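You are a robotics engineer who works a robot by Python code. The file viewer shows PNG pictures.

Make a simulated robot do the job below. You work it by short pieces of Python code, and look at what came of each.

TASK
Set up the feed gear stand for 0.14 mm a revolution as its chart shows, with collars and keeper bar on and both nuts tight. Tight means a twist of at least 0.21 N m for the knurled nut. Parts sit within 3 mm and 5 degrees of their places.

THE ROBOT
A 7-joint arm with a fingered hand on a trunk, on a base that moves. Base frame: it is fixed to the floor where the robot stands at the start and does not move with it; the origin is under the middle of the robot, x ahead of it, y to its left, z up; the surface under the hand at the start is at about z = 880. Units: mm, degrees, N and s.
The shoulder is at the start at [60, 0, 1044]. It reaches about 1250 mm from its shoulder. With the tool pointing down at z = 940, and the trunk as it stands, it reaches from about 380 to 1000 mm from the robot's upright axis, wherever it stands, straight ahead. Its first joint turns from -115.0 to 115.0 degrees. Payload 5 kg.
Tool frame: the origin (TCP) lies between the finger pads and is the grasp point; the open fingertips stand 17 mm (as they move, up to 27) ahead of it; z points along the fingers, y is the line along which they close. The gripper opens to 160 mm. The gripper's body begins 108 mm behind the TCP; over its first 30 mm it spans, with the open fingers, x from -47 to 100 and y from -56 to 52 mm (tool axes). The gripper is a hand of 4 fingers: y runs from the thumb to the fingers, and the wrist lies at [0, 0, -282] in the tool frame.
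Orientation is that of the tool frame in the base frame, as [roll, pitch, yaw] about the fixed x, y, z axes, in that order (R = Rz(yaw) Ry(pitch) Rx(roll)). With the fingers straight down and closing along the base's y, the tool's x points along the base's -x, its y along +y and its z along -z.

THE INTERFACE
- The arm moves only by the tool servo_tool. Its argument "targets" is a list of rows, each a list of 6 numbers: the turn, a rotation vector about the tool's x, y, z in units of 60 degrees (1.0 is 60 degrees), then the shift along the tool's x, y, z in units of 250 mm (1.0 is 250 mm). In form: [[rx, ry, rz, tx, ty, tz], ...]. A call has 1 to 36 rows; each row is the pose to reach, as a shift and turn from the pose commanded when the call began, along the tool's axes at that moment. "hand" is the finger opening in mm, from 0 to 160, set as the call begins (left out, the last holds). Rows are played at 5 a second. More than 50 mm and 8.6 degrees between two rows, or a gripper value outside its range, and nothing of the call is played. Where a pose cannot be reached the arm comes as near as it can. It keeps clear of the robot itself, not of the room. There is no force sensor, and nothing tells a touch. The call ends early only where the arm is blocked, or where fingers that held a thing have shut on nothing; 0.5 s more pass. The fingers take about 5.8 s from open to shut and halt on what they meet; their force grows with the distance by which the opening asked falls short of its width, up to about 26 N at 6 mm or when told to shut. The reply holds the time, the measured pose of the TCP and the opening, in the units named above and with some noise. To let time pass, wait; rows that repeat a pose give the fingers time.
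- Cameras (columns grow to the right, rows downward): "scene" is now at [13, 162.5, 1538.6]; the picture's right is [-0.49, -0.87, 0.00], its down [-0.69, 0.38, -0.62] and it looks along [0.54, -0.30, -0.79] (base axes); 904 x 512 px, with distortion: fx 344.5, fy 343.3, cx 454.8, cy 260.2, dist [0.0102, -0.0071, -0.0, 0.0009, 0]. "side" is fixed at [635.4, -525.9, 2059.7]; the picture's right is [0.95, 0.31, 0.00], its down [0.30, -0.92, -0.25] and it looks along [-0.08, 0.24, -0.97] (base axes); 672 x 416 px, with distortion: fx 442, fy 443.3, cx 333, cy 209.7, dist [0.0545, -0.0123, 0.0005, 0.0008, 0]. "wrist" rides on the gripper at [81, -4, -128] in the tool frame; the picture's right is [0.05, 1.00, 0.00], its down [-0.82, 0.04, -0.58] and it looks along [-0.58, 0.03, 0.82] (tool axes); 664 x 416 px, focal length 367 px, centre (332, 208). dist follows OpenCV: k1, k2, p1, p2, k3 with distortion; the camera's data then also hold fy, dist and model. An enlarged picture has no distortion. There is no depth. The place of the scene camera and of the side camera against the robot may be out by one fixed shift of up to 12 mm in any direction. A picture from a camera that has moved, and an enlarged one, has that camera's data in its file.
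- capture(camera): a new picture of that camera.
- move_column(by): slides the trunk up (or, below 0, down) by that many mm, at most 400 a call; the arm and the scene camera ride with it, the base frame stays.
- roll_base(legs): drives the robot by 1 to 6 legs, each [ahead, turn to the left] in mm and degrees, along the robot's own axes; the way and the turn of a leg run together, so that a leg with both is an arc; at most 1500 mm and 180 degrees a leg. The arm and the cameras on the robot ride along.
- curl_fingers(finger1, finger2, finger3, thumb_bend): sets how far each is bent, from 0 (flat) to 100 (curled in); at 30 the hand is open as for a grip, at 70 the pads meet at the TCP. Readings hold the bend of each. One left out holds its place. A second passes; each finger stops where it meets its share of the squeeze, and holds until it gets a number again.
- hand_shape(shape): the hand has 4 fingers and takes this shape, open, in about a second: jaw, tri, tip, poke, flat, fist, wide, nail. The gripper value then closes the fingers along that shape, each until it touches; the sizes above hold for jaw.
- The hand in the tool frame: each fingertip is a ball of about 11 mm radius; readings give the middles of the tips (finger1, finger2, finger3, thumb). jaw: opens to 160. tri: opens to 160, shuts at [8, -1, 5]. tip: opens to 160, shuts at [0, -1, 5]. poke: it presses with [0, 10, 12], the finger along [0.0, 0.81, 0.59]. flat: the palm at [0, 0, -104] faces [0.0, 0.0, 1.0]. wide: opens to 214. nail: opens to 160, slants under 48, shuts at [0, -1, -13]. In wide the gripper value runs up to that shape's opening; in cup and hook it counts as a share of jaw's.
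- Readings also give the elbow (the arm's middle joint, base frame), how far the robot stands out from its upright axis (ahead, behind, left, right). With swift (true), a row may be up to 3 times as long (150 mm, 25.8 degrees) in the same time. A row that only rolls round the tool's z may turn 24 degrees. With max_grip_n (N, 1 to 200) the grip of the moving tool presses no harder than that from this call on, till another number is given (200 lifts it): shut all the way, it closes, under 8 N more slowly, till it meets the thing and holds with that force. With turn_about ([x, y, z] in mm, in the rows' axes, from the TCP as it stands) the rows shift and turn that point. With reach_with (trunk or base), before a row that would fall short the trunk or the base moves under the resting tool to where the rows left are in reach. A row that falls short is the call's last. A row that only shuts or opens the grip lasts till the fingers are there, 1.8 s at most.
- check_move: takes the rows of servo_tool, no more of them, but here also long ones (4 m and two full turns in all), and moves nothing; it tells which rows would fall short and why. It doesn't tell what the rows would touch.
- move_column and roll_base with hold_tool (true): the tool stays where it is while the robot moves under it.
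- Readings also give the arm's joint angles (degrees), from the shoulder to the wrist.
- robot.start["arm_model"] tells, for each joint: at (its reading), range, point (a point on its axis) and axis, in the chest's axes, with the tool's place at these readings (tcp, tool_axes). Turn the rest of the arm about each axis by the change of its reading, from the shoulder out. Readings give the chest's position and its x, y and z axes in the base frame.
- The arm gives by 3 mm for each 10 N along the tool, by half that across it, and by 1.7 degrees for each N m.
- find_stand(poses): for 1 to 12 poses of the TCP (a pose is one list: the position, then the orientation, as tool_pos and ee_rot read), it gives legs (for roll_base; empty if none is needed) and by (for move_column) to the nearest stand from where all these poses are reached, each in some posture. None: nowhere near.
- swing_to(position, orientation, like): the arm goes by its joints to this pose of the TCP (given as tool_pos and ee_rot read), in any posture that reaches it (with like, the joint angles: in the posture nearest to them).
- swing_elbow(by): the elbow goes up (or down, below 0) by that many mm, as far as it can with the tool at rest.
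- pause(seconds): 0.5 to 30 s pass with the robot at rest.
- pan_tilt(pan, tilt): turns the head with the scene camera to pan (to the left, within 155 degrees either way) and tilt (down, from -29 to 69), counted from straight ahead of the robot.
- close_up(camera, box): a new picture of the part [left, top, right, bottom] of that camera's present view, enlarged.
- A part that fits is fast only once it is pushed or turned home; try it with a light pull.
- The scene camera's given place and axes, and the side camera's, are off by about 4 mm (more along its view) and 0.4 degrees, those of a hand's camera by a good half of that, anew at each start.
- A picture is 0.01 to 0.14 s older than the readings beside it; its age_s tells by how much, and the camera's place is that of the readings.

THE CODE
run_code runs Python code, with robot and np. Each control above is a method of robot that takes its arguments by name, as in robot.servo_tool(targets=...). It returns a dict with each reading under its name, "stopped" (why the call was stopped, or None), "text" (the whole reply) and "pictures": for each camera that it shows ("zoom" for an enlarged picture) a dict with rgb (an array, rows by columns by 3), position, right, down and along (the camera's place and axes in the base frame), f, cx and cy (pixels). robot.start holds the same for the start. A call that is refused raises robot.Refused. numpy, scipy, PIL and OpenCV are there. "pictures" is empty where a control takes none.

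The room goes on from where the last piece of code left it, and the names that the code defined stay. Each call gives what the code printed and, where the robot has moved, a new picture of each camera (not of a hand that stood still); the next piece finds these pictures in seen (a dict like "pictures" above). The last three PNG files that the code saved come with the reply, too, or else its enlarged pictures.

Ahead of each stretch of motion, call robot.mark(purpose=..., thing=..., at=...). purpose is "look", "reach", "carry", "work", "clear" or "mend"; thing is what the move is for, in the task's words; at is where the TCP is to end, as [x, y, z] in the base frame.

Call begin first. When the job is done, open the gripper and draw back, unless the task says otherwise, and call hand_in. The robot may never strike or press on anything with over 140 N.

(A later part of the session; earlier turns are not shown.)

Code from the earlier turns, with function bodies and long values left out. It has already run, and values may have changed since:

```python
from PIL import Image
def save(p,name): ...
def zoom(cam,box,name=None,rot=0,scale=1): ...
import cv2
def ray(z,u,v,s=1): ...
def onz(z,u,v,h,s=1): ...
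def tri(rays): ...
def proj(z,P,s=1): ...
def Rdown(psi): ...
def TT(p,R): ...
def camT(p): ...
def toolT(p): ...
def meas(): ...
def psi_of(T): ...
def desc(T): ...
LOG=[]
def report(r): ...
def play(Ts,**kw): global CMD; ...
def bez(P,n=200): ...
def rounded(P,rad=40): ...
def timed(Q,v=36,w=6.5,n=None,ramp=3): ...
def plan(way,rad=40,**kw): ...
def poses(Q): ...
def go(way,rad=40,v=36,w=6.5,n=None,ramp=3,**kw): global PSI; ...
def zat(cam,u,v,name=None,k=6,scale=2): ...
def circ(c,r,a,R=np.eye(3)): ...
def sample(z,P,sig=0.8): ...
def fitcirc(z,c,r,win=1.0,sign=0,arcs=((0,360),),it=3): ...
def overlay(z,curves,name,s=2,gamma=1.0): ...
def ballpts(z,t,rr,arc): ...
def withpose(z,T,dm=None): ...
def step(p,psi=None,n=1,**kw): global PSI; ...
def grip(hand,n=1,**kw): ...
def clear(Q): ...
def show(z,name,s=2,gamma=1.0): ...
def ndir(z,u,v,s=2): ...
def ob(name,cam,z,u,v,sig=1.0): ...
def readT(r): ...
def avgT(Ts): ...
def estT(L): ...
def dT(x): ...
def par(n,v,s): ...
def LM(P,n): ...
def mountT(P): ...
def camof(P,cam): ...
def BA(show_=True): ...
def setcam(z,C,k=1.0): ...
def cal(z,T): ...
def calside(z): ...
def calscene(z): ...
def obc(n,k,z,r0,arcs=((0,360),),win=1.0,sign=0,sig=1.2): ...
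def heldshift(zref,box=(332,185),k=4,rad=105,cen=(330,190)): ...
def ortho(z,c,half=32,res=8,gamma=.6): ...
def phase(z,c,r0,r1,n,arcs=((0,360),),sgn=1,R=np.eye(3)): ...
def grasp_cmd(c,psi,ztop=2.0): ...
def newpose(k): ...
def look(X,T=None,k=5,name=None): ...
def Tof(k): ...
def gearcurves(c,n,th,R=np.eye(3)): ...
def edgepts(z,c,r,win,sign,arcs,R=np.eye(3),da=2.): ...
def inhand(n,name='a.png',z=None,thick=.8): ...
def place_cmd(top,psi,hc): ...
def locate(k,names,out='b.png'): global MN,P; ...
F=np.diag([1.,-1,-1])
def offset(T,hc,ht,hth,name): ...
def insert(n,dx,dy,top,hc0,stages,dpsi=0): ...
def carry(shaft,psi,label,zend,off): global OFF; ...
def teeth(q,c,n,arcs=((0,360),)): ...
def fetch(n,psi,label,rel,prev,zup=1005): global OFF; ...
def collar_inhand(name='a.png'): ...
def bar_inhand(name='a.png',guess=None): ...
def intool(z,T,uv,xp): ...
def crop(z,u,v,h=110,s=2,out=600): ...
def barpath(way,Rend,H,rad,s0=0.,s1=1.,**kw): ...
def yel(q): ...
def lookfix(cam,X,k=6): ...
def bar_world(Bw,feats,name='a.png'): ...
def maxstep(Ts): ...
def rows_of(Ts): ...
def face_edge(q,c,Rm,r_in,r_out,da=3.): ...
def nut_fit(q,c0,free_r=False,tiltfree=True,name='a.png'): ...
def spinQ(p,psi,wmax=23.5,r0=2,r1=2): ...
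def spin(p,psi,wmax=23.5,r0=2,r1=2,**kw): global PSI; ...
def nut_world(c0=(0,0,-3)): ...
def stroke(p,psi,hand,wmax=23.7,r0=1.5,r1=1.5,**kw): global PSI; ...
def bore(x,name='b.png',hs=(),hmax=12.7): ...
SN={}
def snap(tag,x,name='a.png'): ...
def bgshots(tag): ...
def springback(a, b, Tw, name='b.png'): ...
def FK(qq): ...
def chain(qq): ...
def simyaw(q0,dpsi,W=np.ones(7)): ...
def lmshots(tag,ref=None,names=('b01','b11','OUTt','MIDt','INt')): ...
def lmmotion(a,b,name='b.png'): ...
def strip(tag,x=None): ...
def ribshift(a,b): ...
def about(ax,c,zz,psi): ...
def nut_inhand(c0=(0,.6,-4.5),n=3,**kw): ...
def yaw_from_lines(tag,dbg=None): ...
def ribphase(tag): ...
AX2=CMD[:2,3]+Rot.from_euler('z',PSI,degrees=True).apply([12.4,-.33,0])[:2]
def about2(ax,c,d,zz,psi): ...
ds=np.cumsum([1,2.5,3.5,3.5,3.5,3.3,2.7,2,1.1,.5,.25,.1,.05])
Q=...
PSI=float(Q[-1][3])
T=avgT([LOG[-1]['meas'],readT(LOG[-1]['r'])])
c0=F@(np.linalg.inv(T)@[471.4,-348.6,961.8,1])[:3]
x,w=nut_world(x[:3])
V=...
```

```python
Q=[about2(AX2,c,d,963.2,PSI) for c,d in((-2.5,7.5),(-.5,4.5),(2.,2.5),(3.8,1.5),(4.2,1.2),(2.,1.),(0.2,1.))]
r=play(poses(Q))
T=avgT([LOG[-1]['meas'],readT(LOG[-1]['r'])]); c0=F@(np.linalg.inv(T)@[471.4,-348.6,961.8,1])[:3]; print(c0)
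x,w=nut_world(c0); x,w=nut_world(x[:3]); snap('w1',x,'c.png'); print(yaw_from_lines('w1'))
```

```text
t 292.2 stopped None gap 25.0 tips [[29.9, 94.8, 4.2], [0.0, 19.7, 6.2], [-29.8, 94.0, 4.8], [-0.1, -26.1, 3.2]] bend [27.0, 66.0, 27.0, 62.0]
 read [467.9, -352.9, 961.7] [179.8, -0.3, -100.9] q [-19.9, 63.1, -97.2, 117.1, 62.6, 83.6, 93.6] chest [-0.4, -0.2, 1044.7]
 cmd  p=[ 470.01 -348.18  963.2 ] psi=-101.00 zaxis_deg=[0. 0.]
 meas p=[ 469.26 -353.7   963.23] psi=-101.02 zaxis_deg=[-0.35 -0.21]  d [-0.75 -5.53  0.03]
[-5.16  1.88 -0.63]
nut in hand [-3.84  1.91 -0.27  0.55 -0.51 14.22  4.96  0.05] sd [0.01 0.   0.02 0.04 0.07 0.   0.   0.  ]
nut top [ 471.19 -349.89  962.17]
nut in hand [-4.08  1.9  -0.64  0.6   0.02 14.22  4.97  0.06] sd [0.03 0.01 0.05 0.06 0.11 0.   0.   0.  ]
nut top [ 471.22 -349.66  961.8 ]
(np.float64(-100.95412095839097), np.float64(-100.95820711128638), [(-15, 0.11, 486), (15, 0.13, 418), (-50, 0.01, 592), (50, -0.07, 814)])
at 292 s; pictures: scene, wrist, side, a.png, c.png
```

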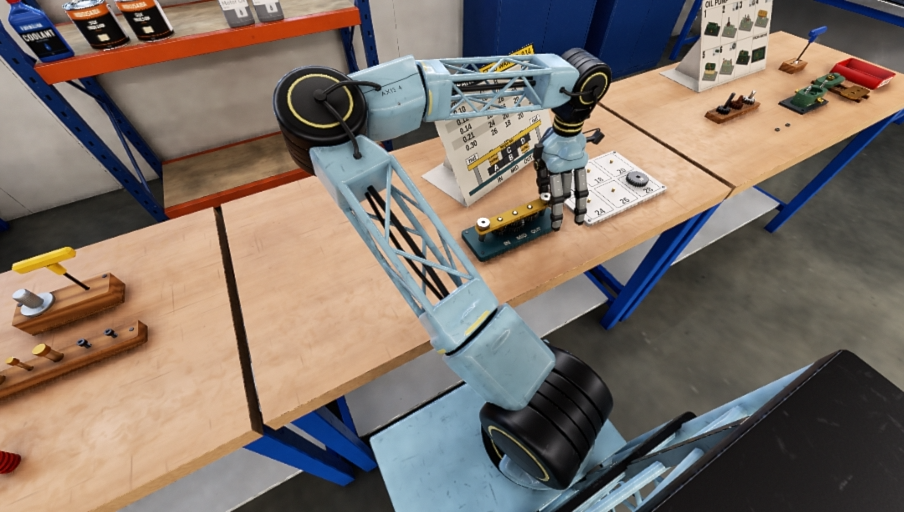

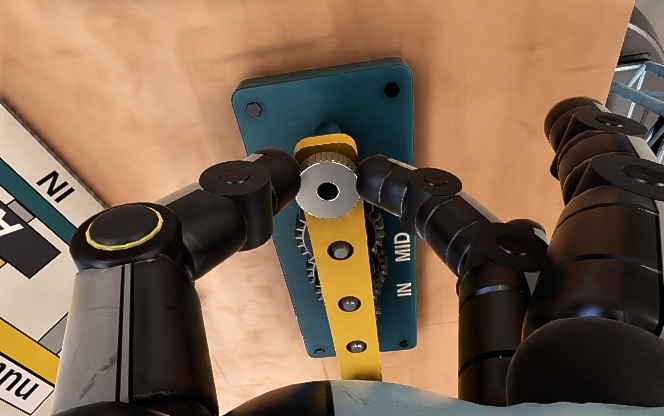

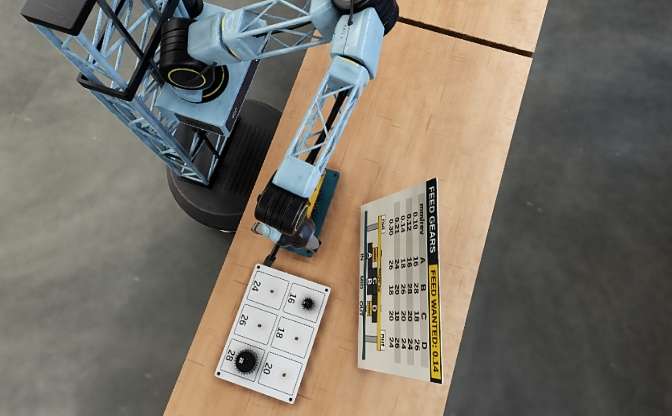

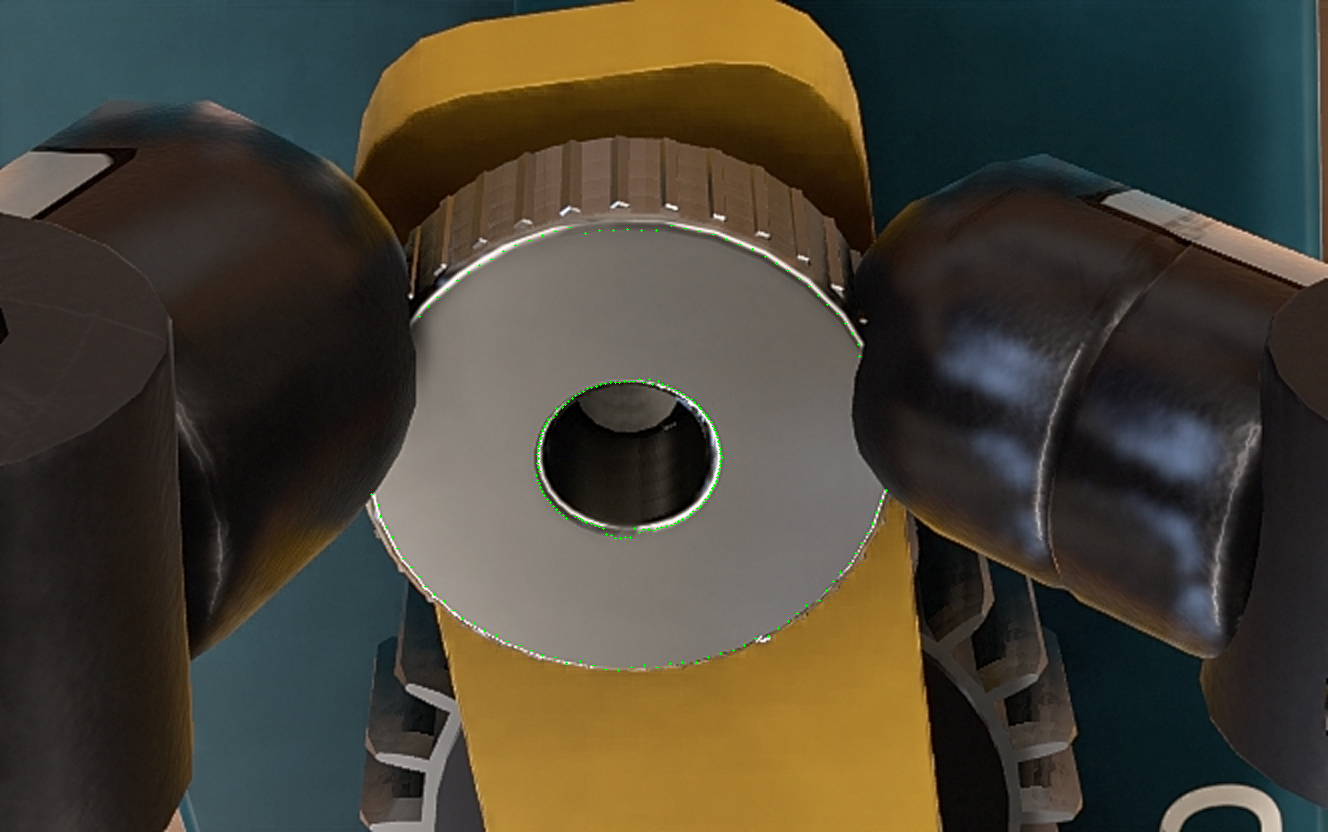

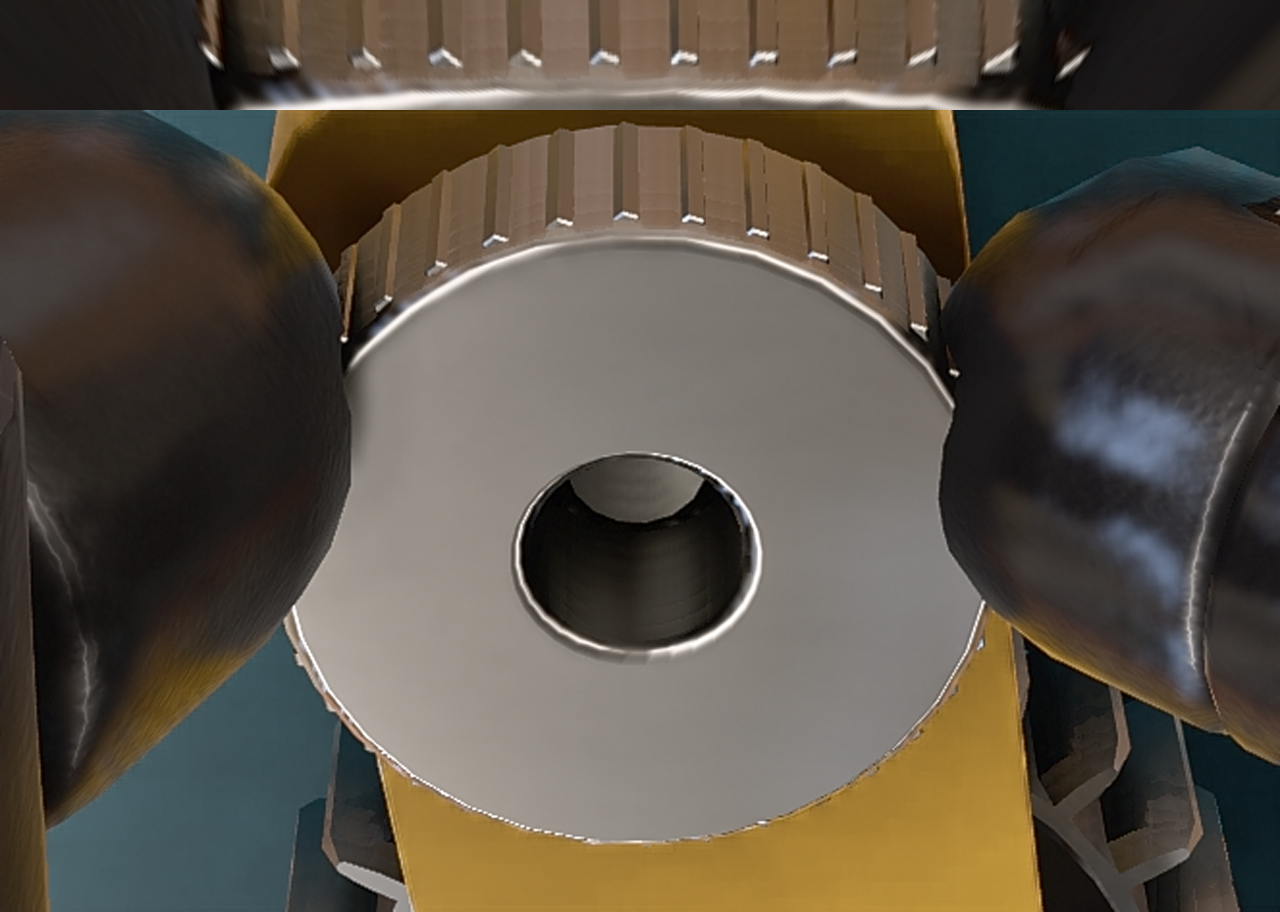

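```python
for i,dps in enumerate((4.,4.,4.)):
    Q=[about2(AX2,-2.4,1.6,963.2,PSI-dps*f_) for f_ in((.15,.6,.93,1.) if i==0 else (.5,.92,1.))]
    r=play(poses(Q)); PSI=float(Q[-1][3])
    x,w=nut_world(x[:3]); x,w=nut_world(x[:3]); tg='x%d'%i; snap(tg,x,'c.png'); lmshots(tg); print(tg,PSI,yaw_from_lines(tg))
Image.fromarray(np.concatenate([SN[t]['strip'] for t in ('m6','v3','w1','x0','x1','x2')],0)).save('b.png')
```

```text
t 293.1 stopped None gap 25.0 tips [[29.9, 94.8, 4.2], [0.0, 19.7, 6.2], [-29.8, 94.0, 4.8], [-0.1, -26.1, 3.2]] bend [27.0, 66.0, 27.0, 62.0]
 read [467.0, -353.7, 963.8] [179.8, -0.1, -104.7] q [-19.6, 63.4, -97.4, 117.0, 62.9, 84.1, 97.0] chest [-0.5, -0.1, 1044.8]
 cmd  p=[ 468.79 -350.47  963.2 ] psi=-105.00 zaxis_deg=[0. 0.]
 meas p=[ 468.88 -353.42  962.78] psi=-104.75 zaxis_deg=[-0.26 -0.03]  d [ 0.09 -2.95 -0.42]
nut in hand [-4.85  2.16 -0.09  0.87 -0.63 14.22  5.07  0.06] sd [0.02 0.   0.04 0.04 0.13 0.   0.   0.  ]
nut top [ 471.26 -349.42  963.19]
nut in hand [-4.91  2.15 -0.2   0.93 -0.24 14.22  5.05  0.05] sd [0.03 0.   0.05 0.02 0.02 0.   0.   0.  ]
nut top [ 471.27 -349.36  963.08]
x0 -105.0 (np.float64(-104.33175116305357), np.float64(-104.72613469538548), [(-15, 0.42, 485), (15, 0.42, 430), (50, 0.38, 865)])
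t 294.0 stopped None gap 24.8 tips [[29.9, 94.8, 4.2], [0.0, 19.7, 6.2], [-29.8, 94.0, 4.8], [-0.1, -26.1, 3.2]] bend [27.0, 66.0, 27.0, 63.0]
 read [466.5, -354.0, 964.1] [180.0, -0.1, -108.9] q [-19.4, 64.6, -98.1, 117.2, 63.8, 85.0, 100.3] chest [0.2, -1.0, 1044.6]
 cmd  p=[ 468.66 -350.31  963.2 ] psi=-109.00 zaxis_deg=[0. 0.]
 meas p=[ 467.47 -354.85  963.33] psi=-108.95 zaxis_deg=[-0.02 -0.12]  d [-1.19 -4.54  0.13]
nut in hand [-6.3   1.96 -0.81  0.58 -0.41 14.22  5.08  0.05] sd [0.03 0.   0.05 0.02 0.12 0.   0.   0.  ]
nut top [ 470.88 -349.1   962.9 ]
nut in hand [-6.24  1.95 -0.72  0.64 -0.28 14.22  5.08  0.05] sd [0.01 0.   0.02 0.01 0.14 0.   0.   0.  ]
nut top [ 470.85 -349.15  962.99]
x1 -109.0 (np.float64(-108.8480236086579), np.float64(-108.92267035615028), [(-15, 0.17, 488), (15, 0.07, 362), (-50, 0.12, 570), (50, 0.02, 821)])
t 294.8 stopped None gap 24.3 tips [[29.9, 94.8, 4.2], [0.0, 19.7, 6.2], [-29.8, 94.0, 4.8], [0.9, -24.8, 3.5]] bend [27.0, 66.0, 27.0, 63.0]
 read [466.1, -354.3, 963.6] [180.0, -0.2, -112.9] q [-19.2, 65.0, -98.4, 117.2, 64.1, 85.5, 104.0] chest [0.1, -1.0, 1044.6]
 cmd  p=[ 468.55 -350.15  963.2 ] psi=-113.00 zaxis_deg=[0. 0.]
 meas p=[ 467.41 -355.12  964.38] psi=-112.69 zaxis_deg=[-0.02 -0.09]  d [-1.13 -4.97  1.18]
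nut in hand [-7.43  1.77 -1.46  0.35 -0.05 14.22  5.08  0.04] sd [0.04 0.   0.06 0.03 0.05 0.   0.   0.  ]
nut top [ 471.27 -348.55  962.51]
nut in hand [-7.35  1.78 -1.33  0.25 -0.23 14.22  5.08  0.04] sd [0.04 0.   0.06 0.02 0.05 0.   0.   0.  ]
nut top [ 471.25 -348.63  962.64]
x2 -113.0 (np.float64(-112.35445781754272), np.float64(-112.79492663275722), [(-15, 0.52, 506), (15, 0.49, 444), (-50, 0.4, 390), (50, 0.41, 887)])
at 295 s; pictures: scene, wrist, side, a.png, c.png, b.png
```

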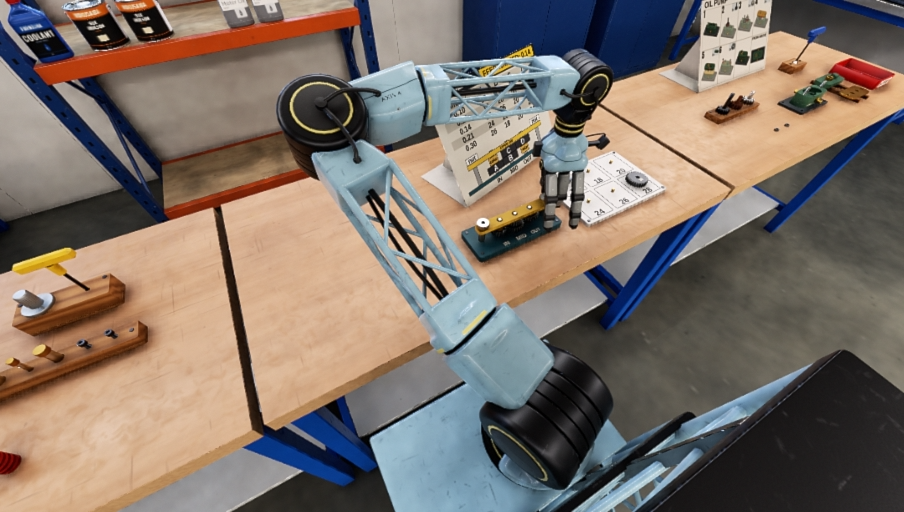

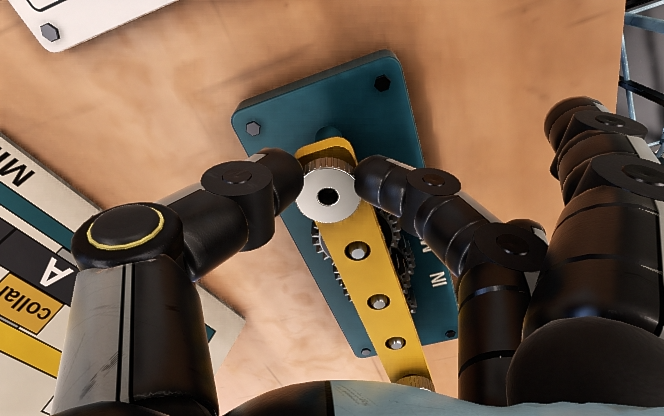

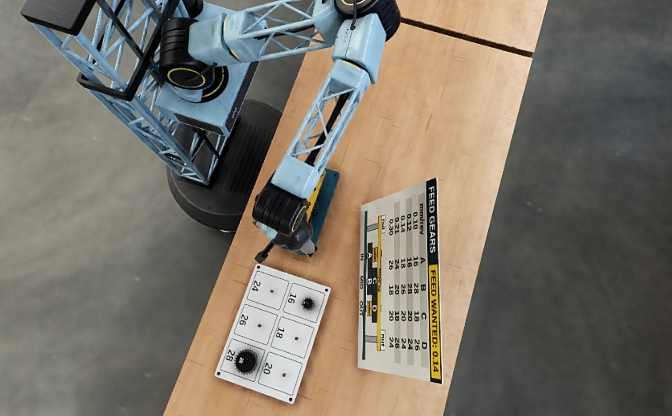

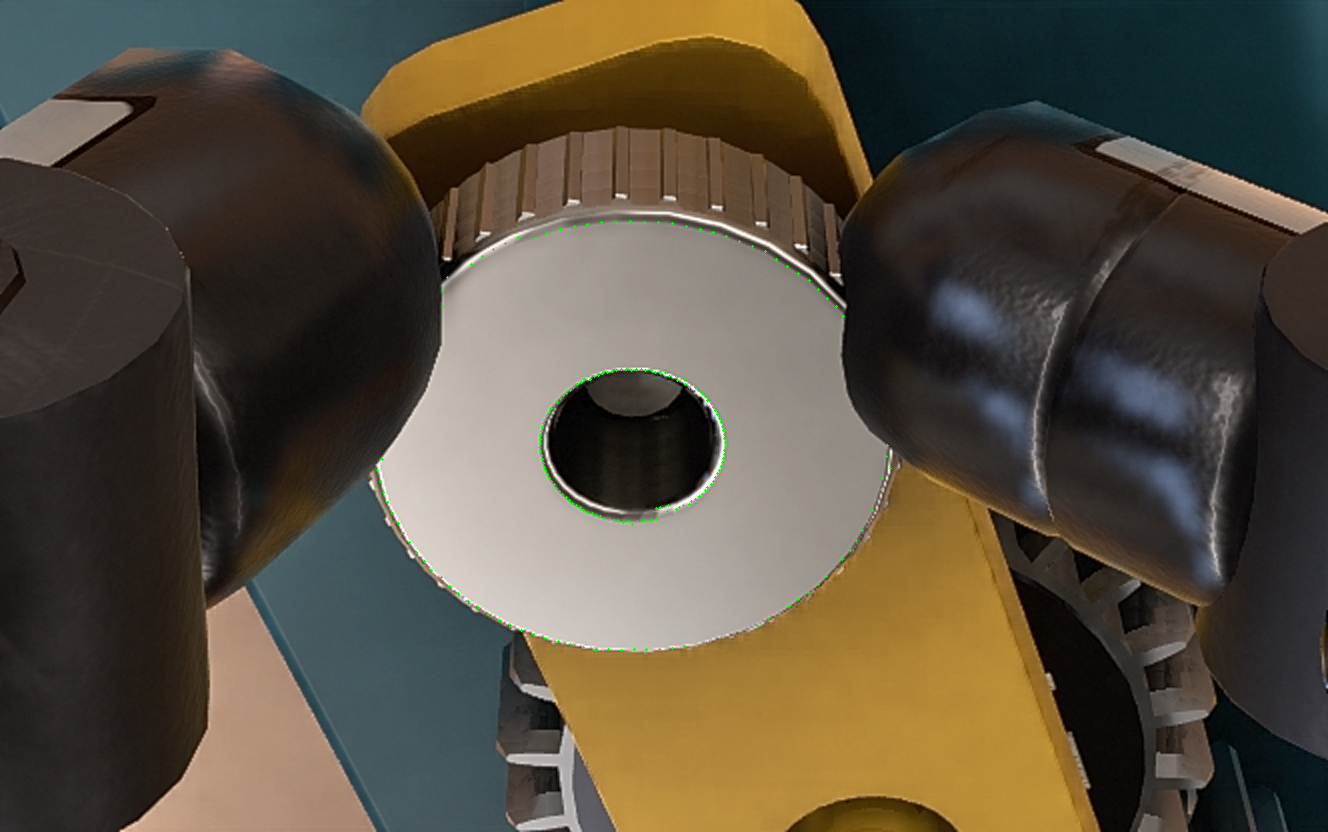

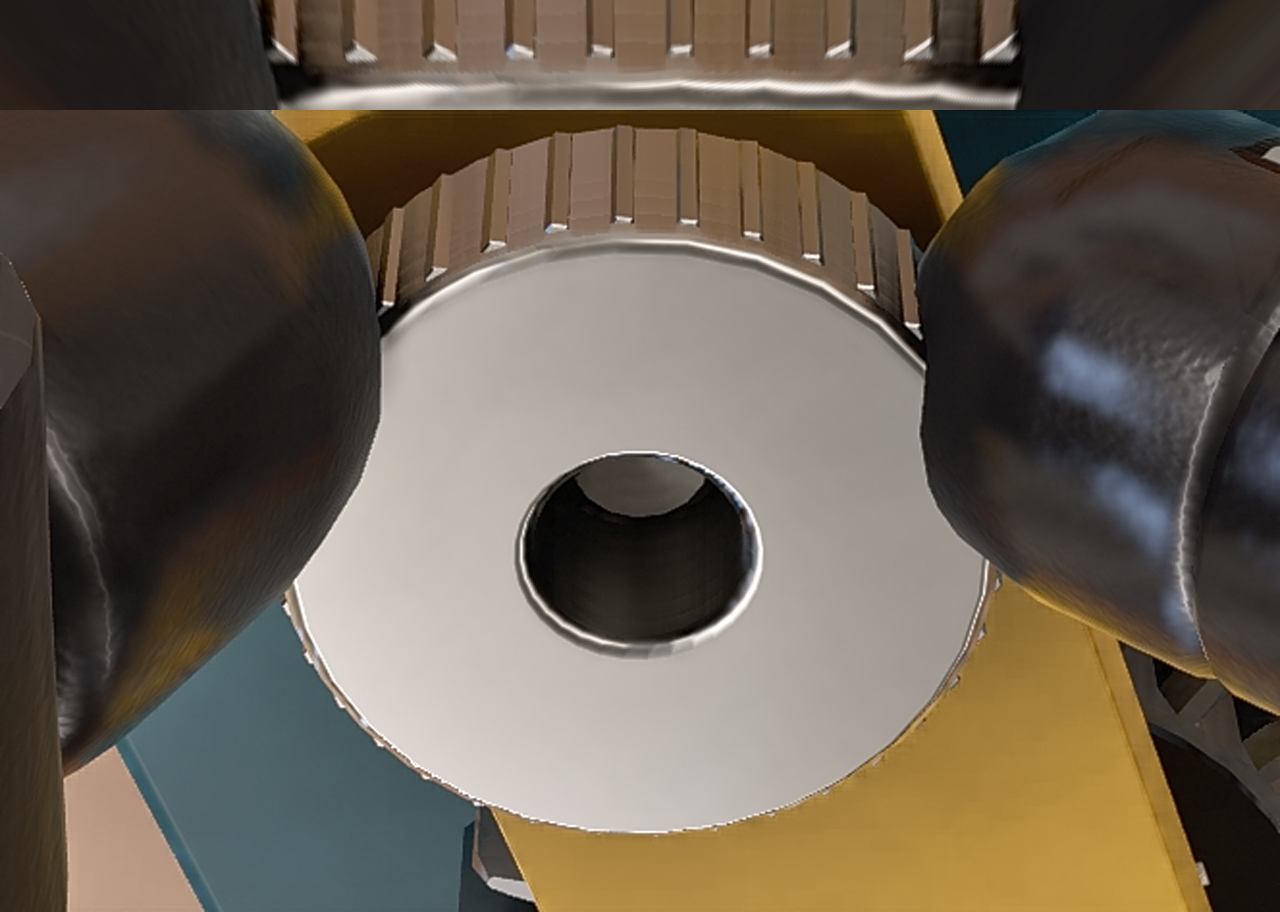

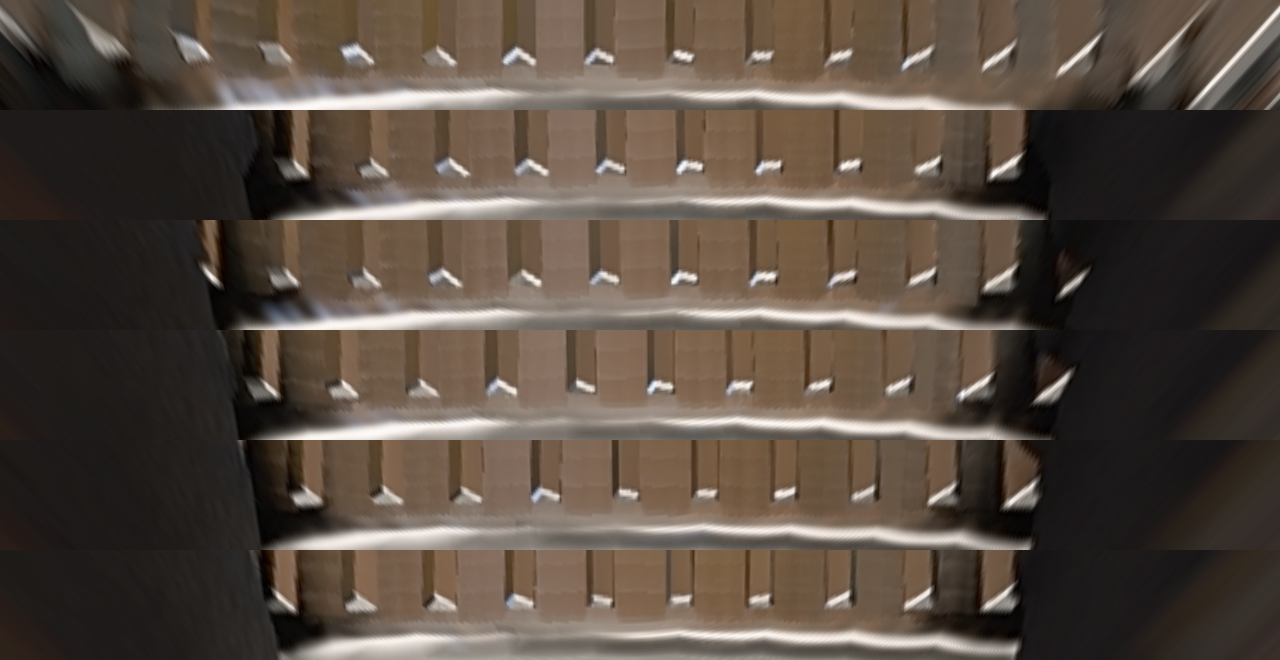

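```python
robot.mark(purpose="clear", thing="knurled nut", at=[468.6,-350.2,963.2])
r=grip(44)
x,w=nut_world((-2.5,1.6,-1)); print(x,w)
snap('x3',x,'c.png'); lmshots('x3','x2'); print(lmmotion('x2','x3')); print(yaw_from_lines('x3'))
```

```text
t 296.7 stopped None gap 43.3 tips [[29.9, 121.9, -11.8], [0.0, 32.2, 7.4], [-30.0, 125.3, -15.0], [0.6, -35.1, 3.4]] bend [3.0, 59.0, 2.0, 59.0]
 read [469.3, -351.1, 964.0] [-179.9, 0.2, -112.9] q [-19.5, 65.0, -98.4, 117.2, 64.1, 85.8, 104.3] chest [0.2, 0.6, 1045.0]
 cmd  p=[ 468.55 -350.15  963.2 ] psi=-113.00 zaxis_deg=[0. 0.]
 meas p=[ 468.98 -351.6   964.73] psi=-112.91 zaxis_deg=[0.06 0.15]  d [ 0.43 -1.45  1.53]
nut in hand [-2.52  1.31 -1.92  0.55 -0.7  14.22  5.08  0.04] sd [0.1  0.   0.15 0.04 0.07 0.   0.   0.  ]
nut top [ 471.33 -349.54  962.45]
[-2.52  1.31 -1.92  0.55 -0.7 ] [ 471.33 -349.54  962.45]
   [ 10.3  -66.24] 0.904
   [  3.2  -52.37] 0.934
   [ 13.76 -49.85] 0.92
   [ 16.84 -44.92] 0.953
   [ 18.91 -41.79] 0.96
x2 -> x3 shift [-4.78, 0.4, 0.73] turn [0.112, 0.458, -0.504] res 0.25
[-4.78  0.4   0.73  0.11  0.46 -0.5 ]
(np.float64(-112.841101057657), np.float64(-112.90256577590984), [(-15, 0.14, 616), (15, 0.02, 481), (-50, 0.02, 570), (50, -0.01, 307)])
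at 297 s; pictures: scene, wrist, side, a.png, c.png, b.png
```

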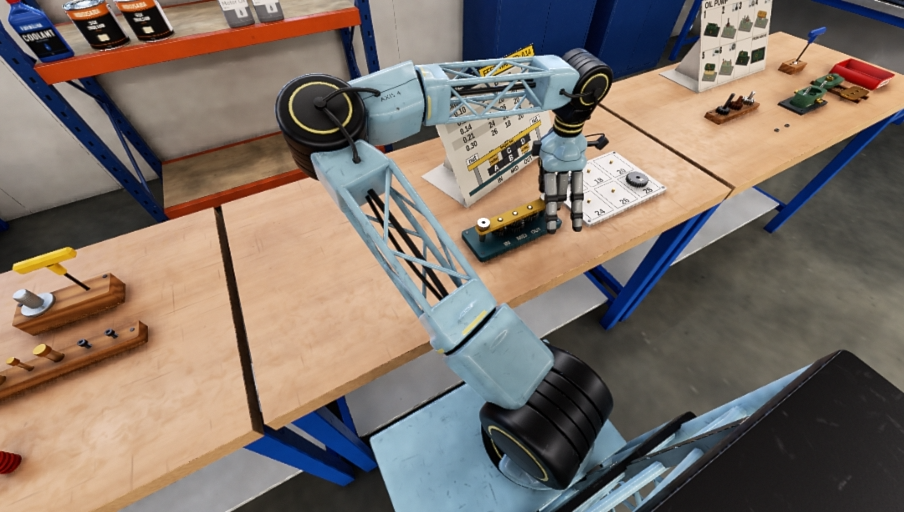

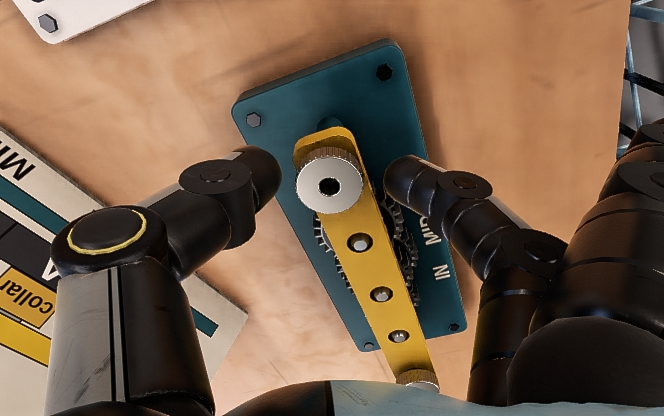

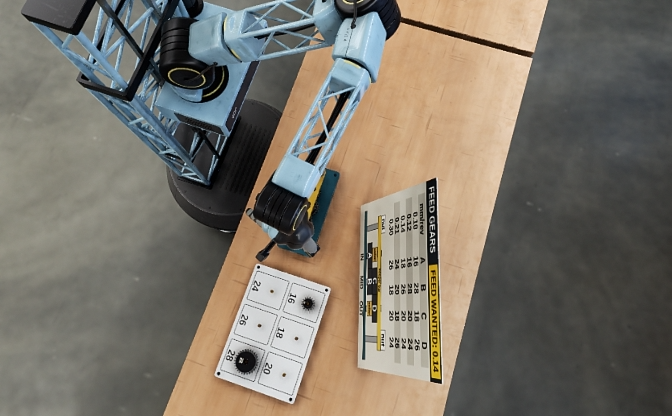

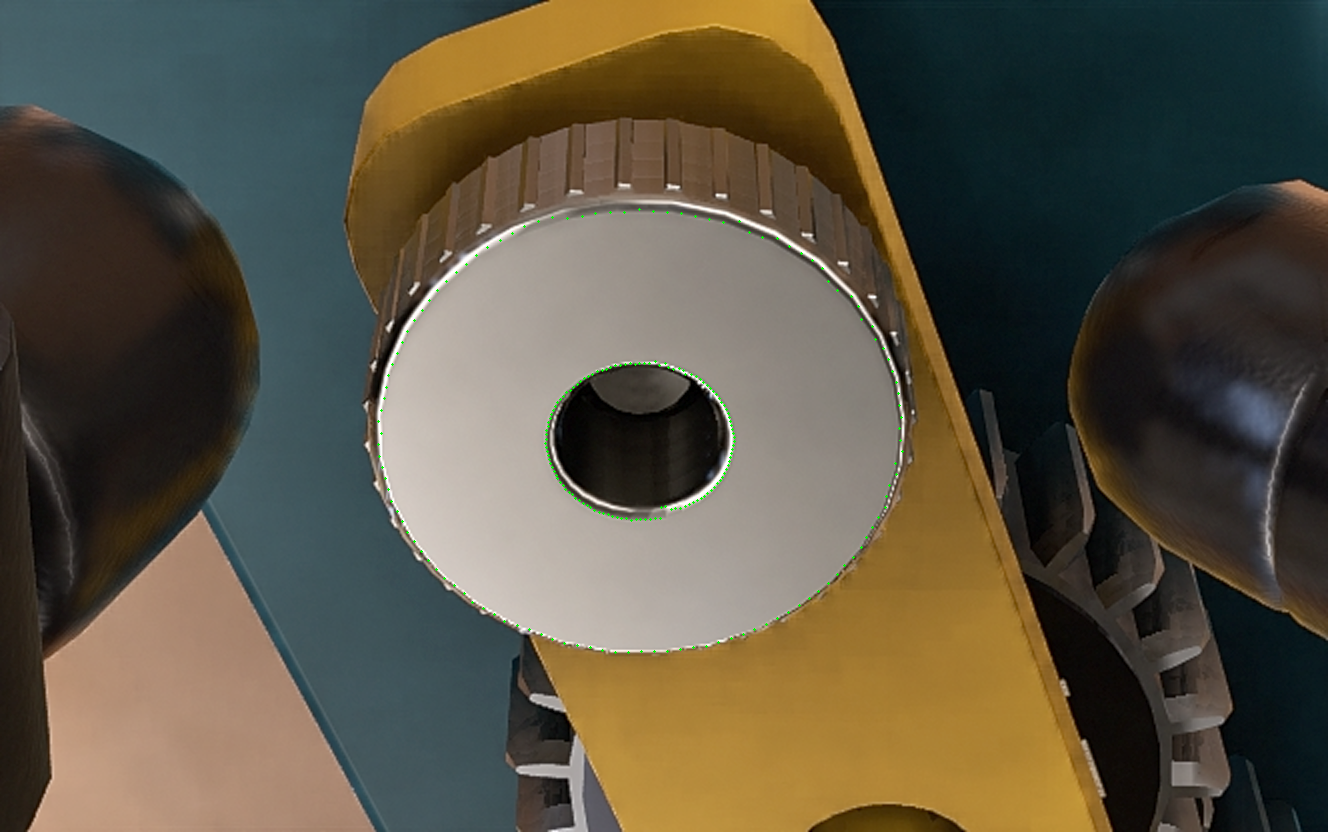

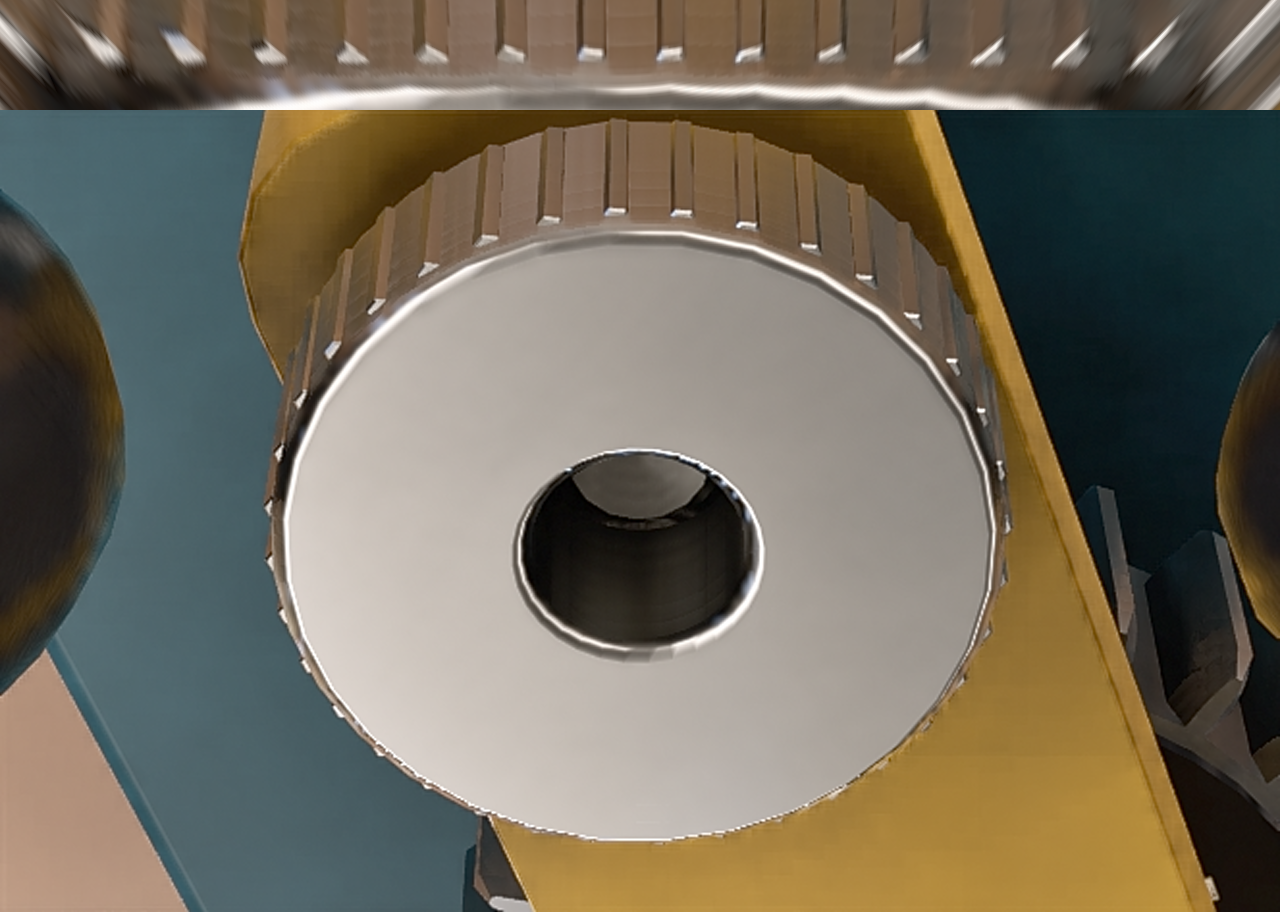

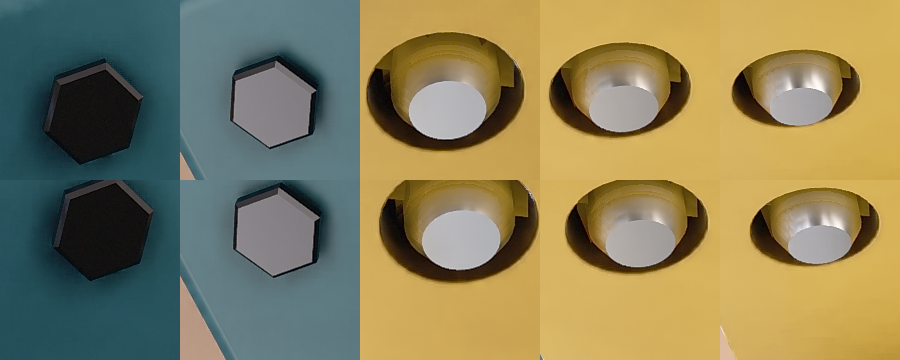

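```python
tags=['m5','m6','t3','u3','v3','x0','x1','x2','x3']
rows=[]
for t in tags:
    S=SN[t]['strip'].copy()
    try: y=yaw_from_lines(t)[:2]
    except Exception as e: y=None
    print(t,SN[t]['psi'],y,SN[t]['x'][:3])
    cv2.putText(S,t,(5,100),cv2.FONT_HERSHEY_SIMPLEX,.8,(255,0,0),2)
    rows.append(S)
Image.fromarray(np.concatenate(rows,0)).save('a.png')
```

```text
m5 -73.0 (np.float64(-72.89427222289856), np.float64(-73.01350873553116)) [ 0.68  0.65 -0.79]
m6 -101.0 (np.float64(-100.80482739438305), np.float64(-100.78795270689639)) [ 0.42 -0.39 -0.48]
t3 -100.0 (np.float64(-100.05797015913838), np.float64(-100.11658811555291)) [12.76 -0.33 -2.31]
u3 -102.0 (np.float64(-100.96241322166621), np.float64(-101.24295437249883)) [ 7.52  3.67 -1.84]
v3 -101.0 (np.float64(-100.75510937637459), np.float64(-100.80694366223703)) [-5.68  5.94  0.18]
x0 -105.0 (np.float64(-104.33175116305357), np.float64(-104.72613469538548)) [-4.91  2.15 -0.2 ]
x1 -109.0 (np.float64(-108.8480236086579), np.float64(-108.92267035615028)) [-6.24  1.95 -0.72]
x2 -113.0 (np.float64(-112.35445781754272), np.float64(-112.79492663275722)) [-7.35  1.78 -1.33]
x3 -113.0 (np.float64(-112.841101057657), np.float64(-112.90256577590984)) [-2.52  1.31 -1.92]
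at 297 s; pictures: a.png
```

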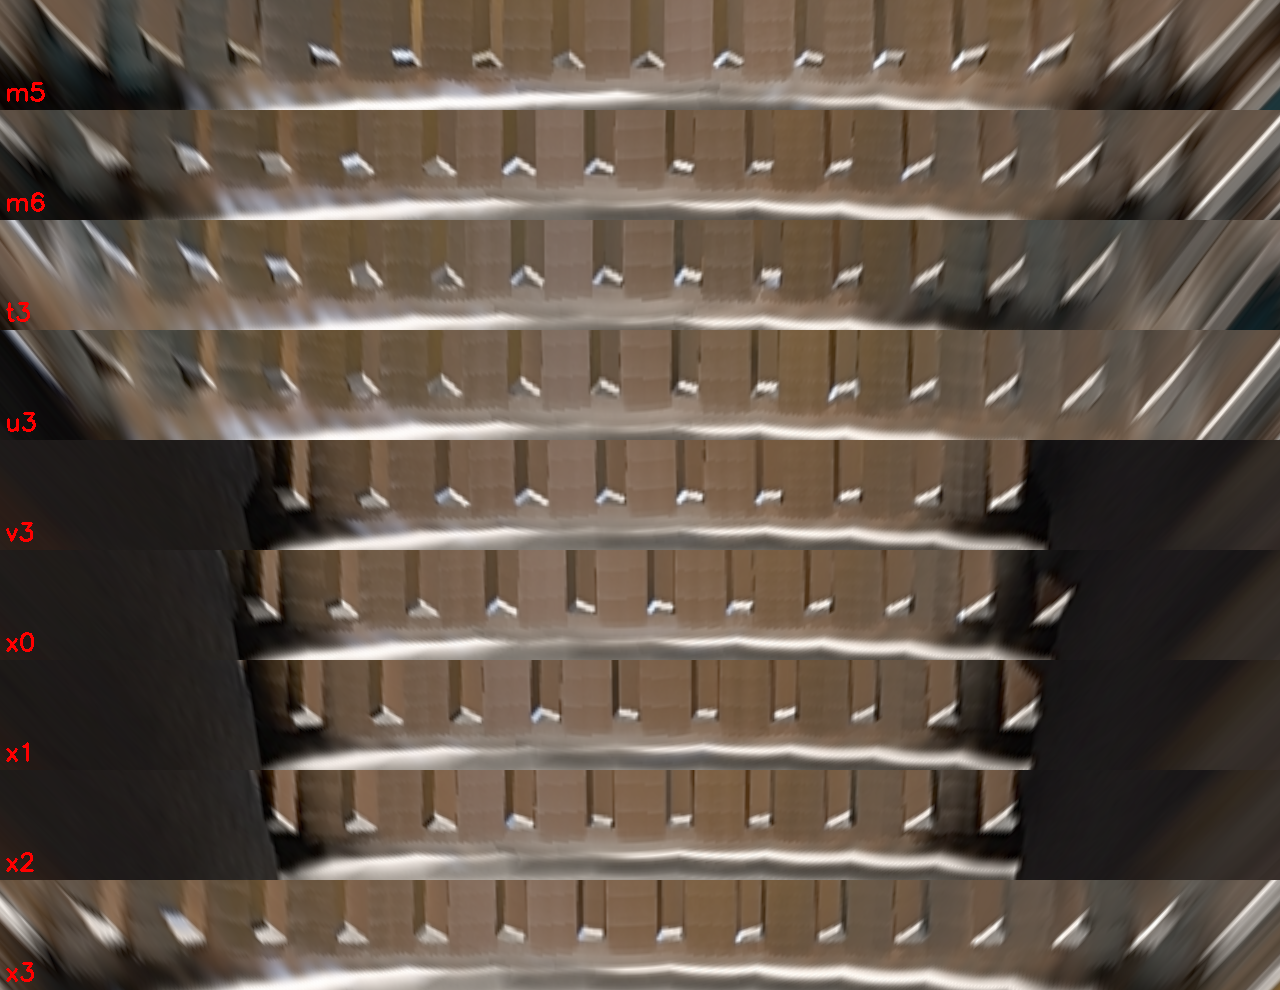

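```python
way=[[468.55,-350.15,1020,-113],[455,-385,1095,-113]]
Q=plan(way,35,v=30,w=6.5,n=None,ramp=3)
print(len(Q),clear(Q))
c=robot.check_move(targets=rows_of(poses(Q))); print(c['text'][:400])
```

```text
7 99.58116781196313
every row is in reach
fingertips at the last pose, as now bent (base frame): [[331.0, -365.0, 1107.0], [424.0, -372.0, 1088.0], [351.0, -309.0, 1110.0], [487.0, -399.0, 1091.0]]
at 297 s; pictures: scene, wrist, side
```

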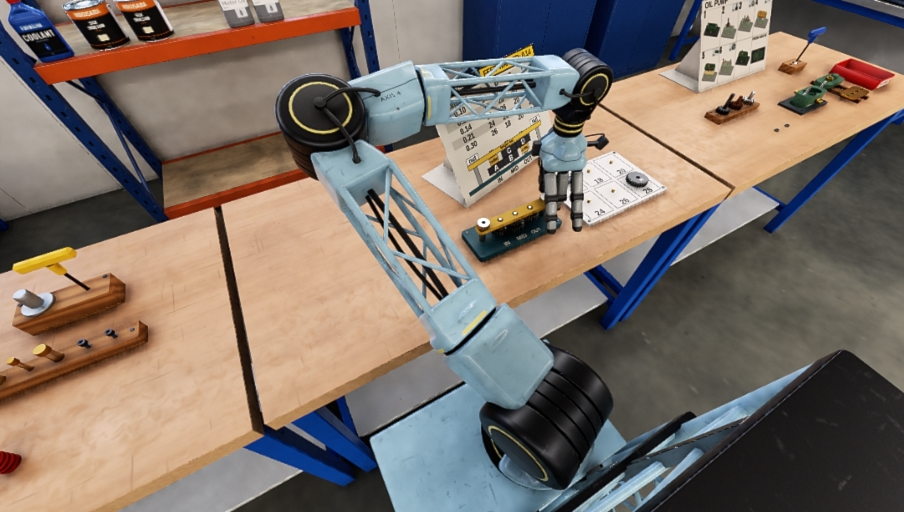

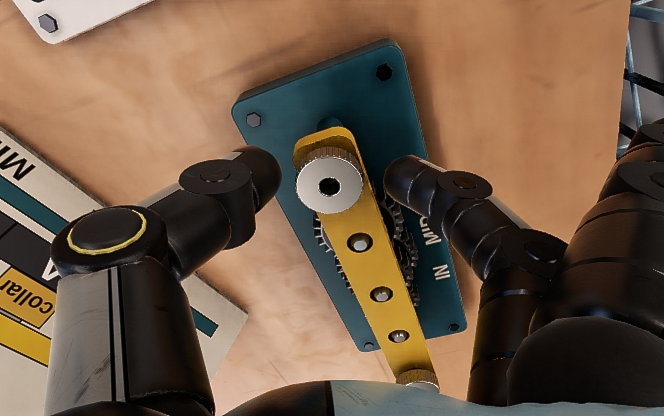

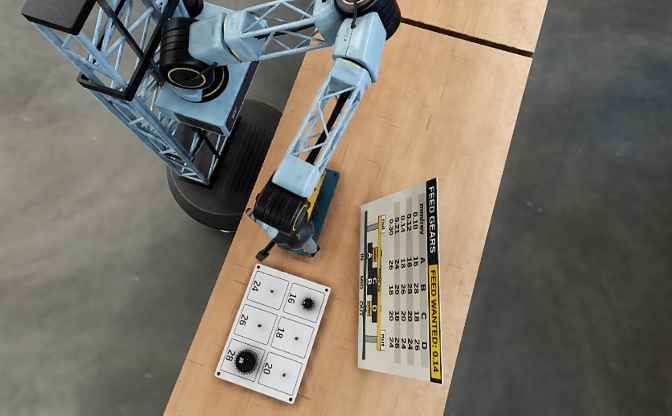

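```python
robot.mark(purpose="clear", thing="feed gear stand", at=[455,-385,1095])
r=go(way,35,v=30,w=6.5,ramp=3,hand=100)
z=lookfix('scene',np.array([471.5,-256,925.]),6); show(z,'a.png',.8)
z=lookfix('side',np.array([690,-400,1000.]),1.8); show(z,'b.png',.9)
```

```text
t 299.2 stopped None gap 98.7 tips [[29.8, 125.5, -15.4], [0.4, 60.4, 7.2], [-30.0, 125.3, -15.0], [0.2, -61.5, 5.1]] bend [1.0, 45.0, 2.0, 46.0]
 read [454.9, -385.9, 1094.8] [-179.9, 0.2, -112.9] q [-15.6, 58.0, -105.9, 106.4, 55.0, 94.3, 106.2] chest [0.1, -0.2, 1043.8]
 cmd  p=[ 455. -385. 1095.] psi=-113.00 zaxis_deg=[0. 0.]
 meas p=[ 455.3  -384.6  1095.59] psi=-112.82 zaxis_deg=[0.12 0.17]  d [0.3  0.4  0.59]
at 299 s; pictures: scene, wrist, side, a.png, b.png
```

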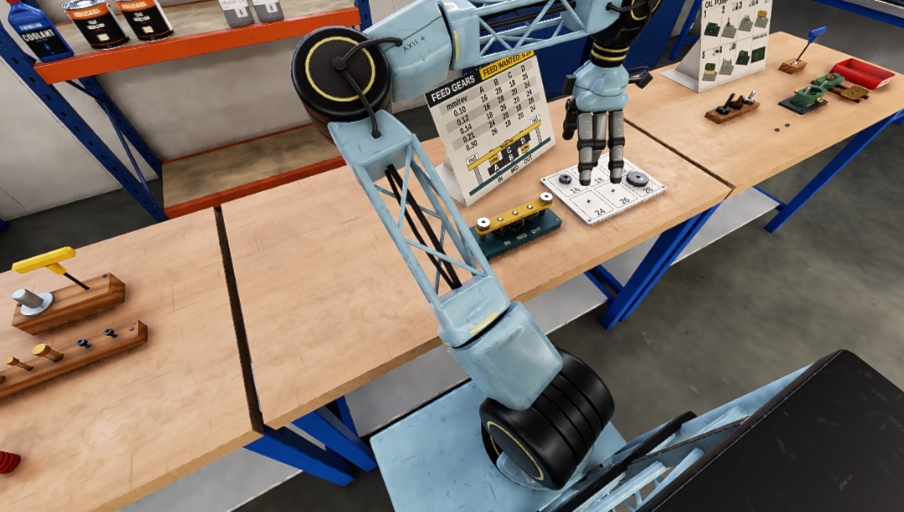

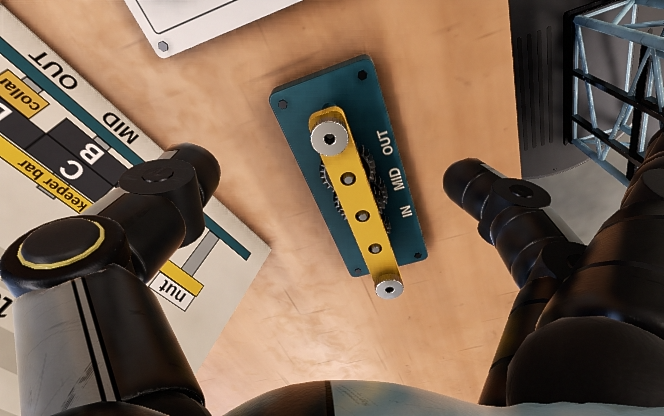

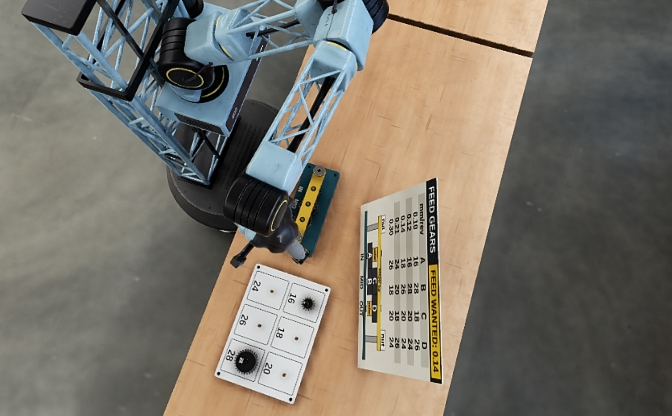

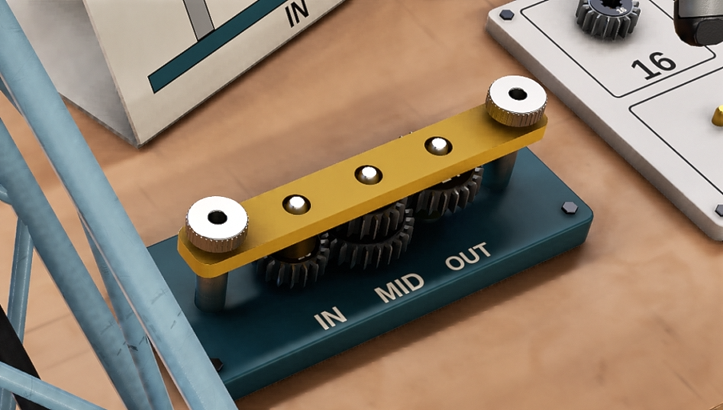

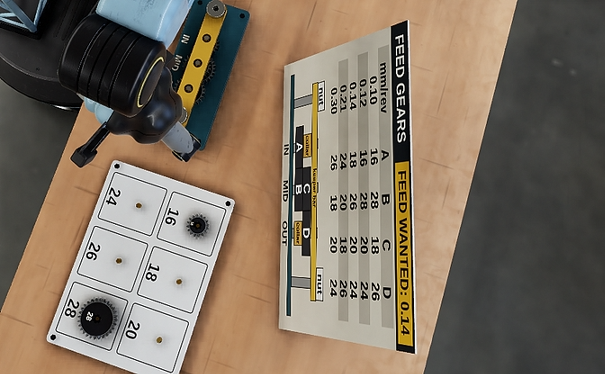

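Request:
hand_in()

```text
Handed in.
```

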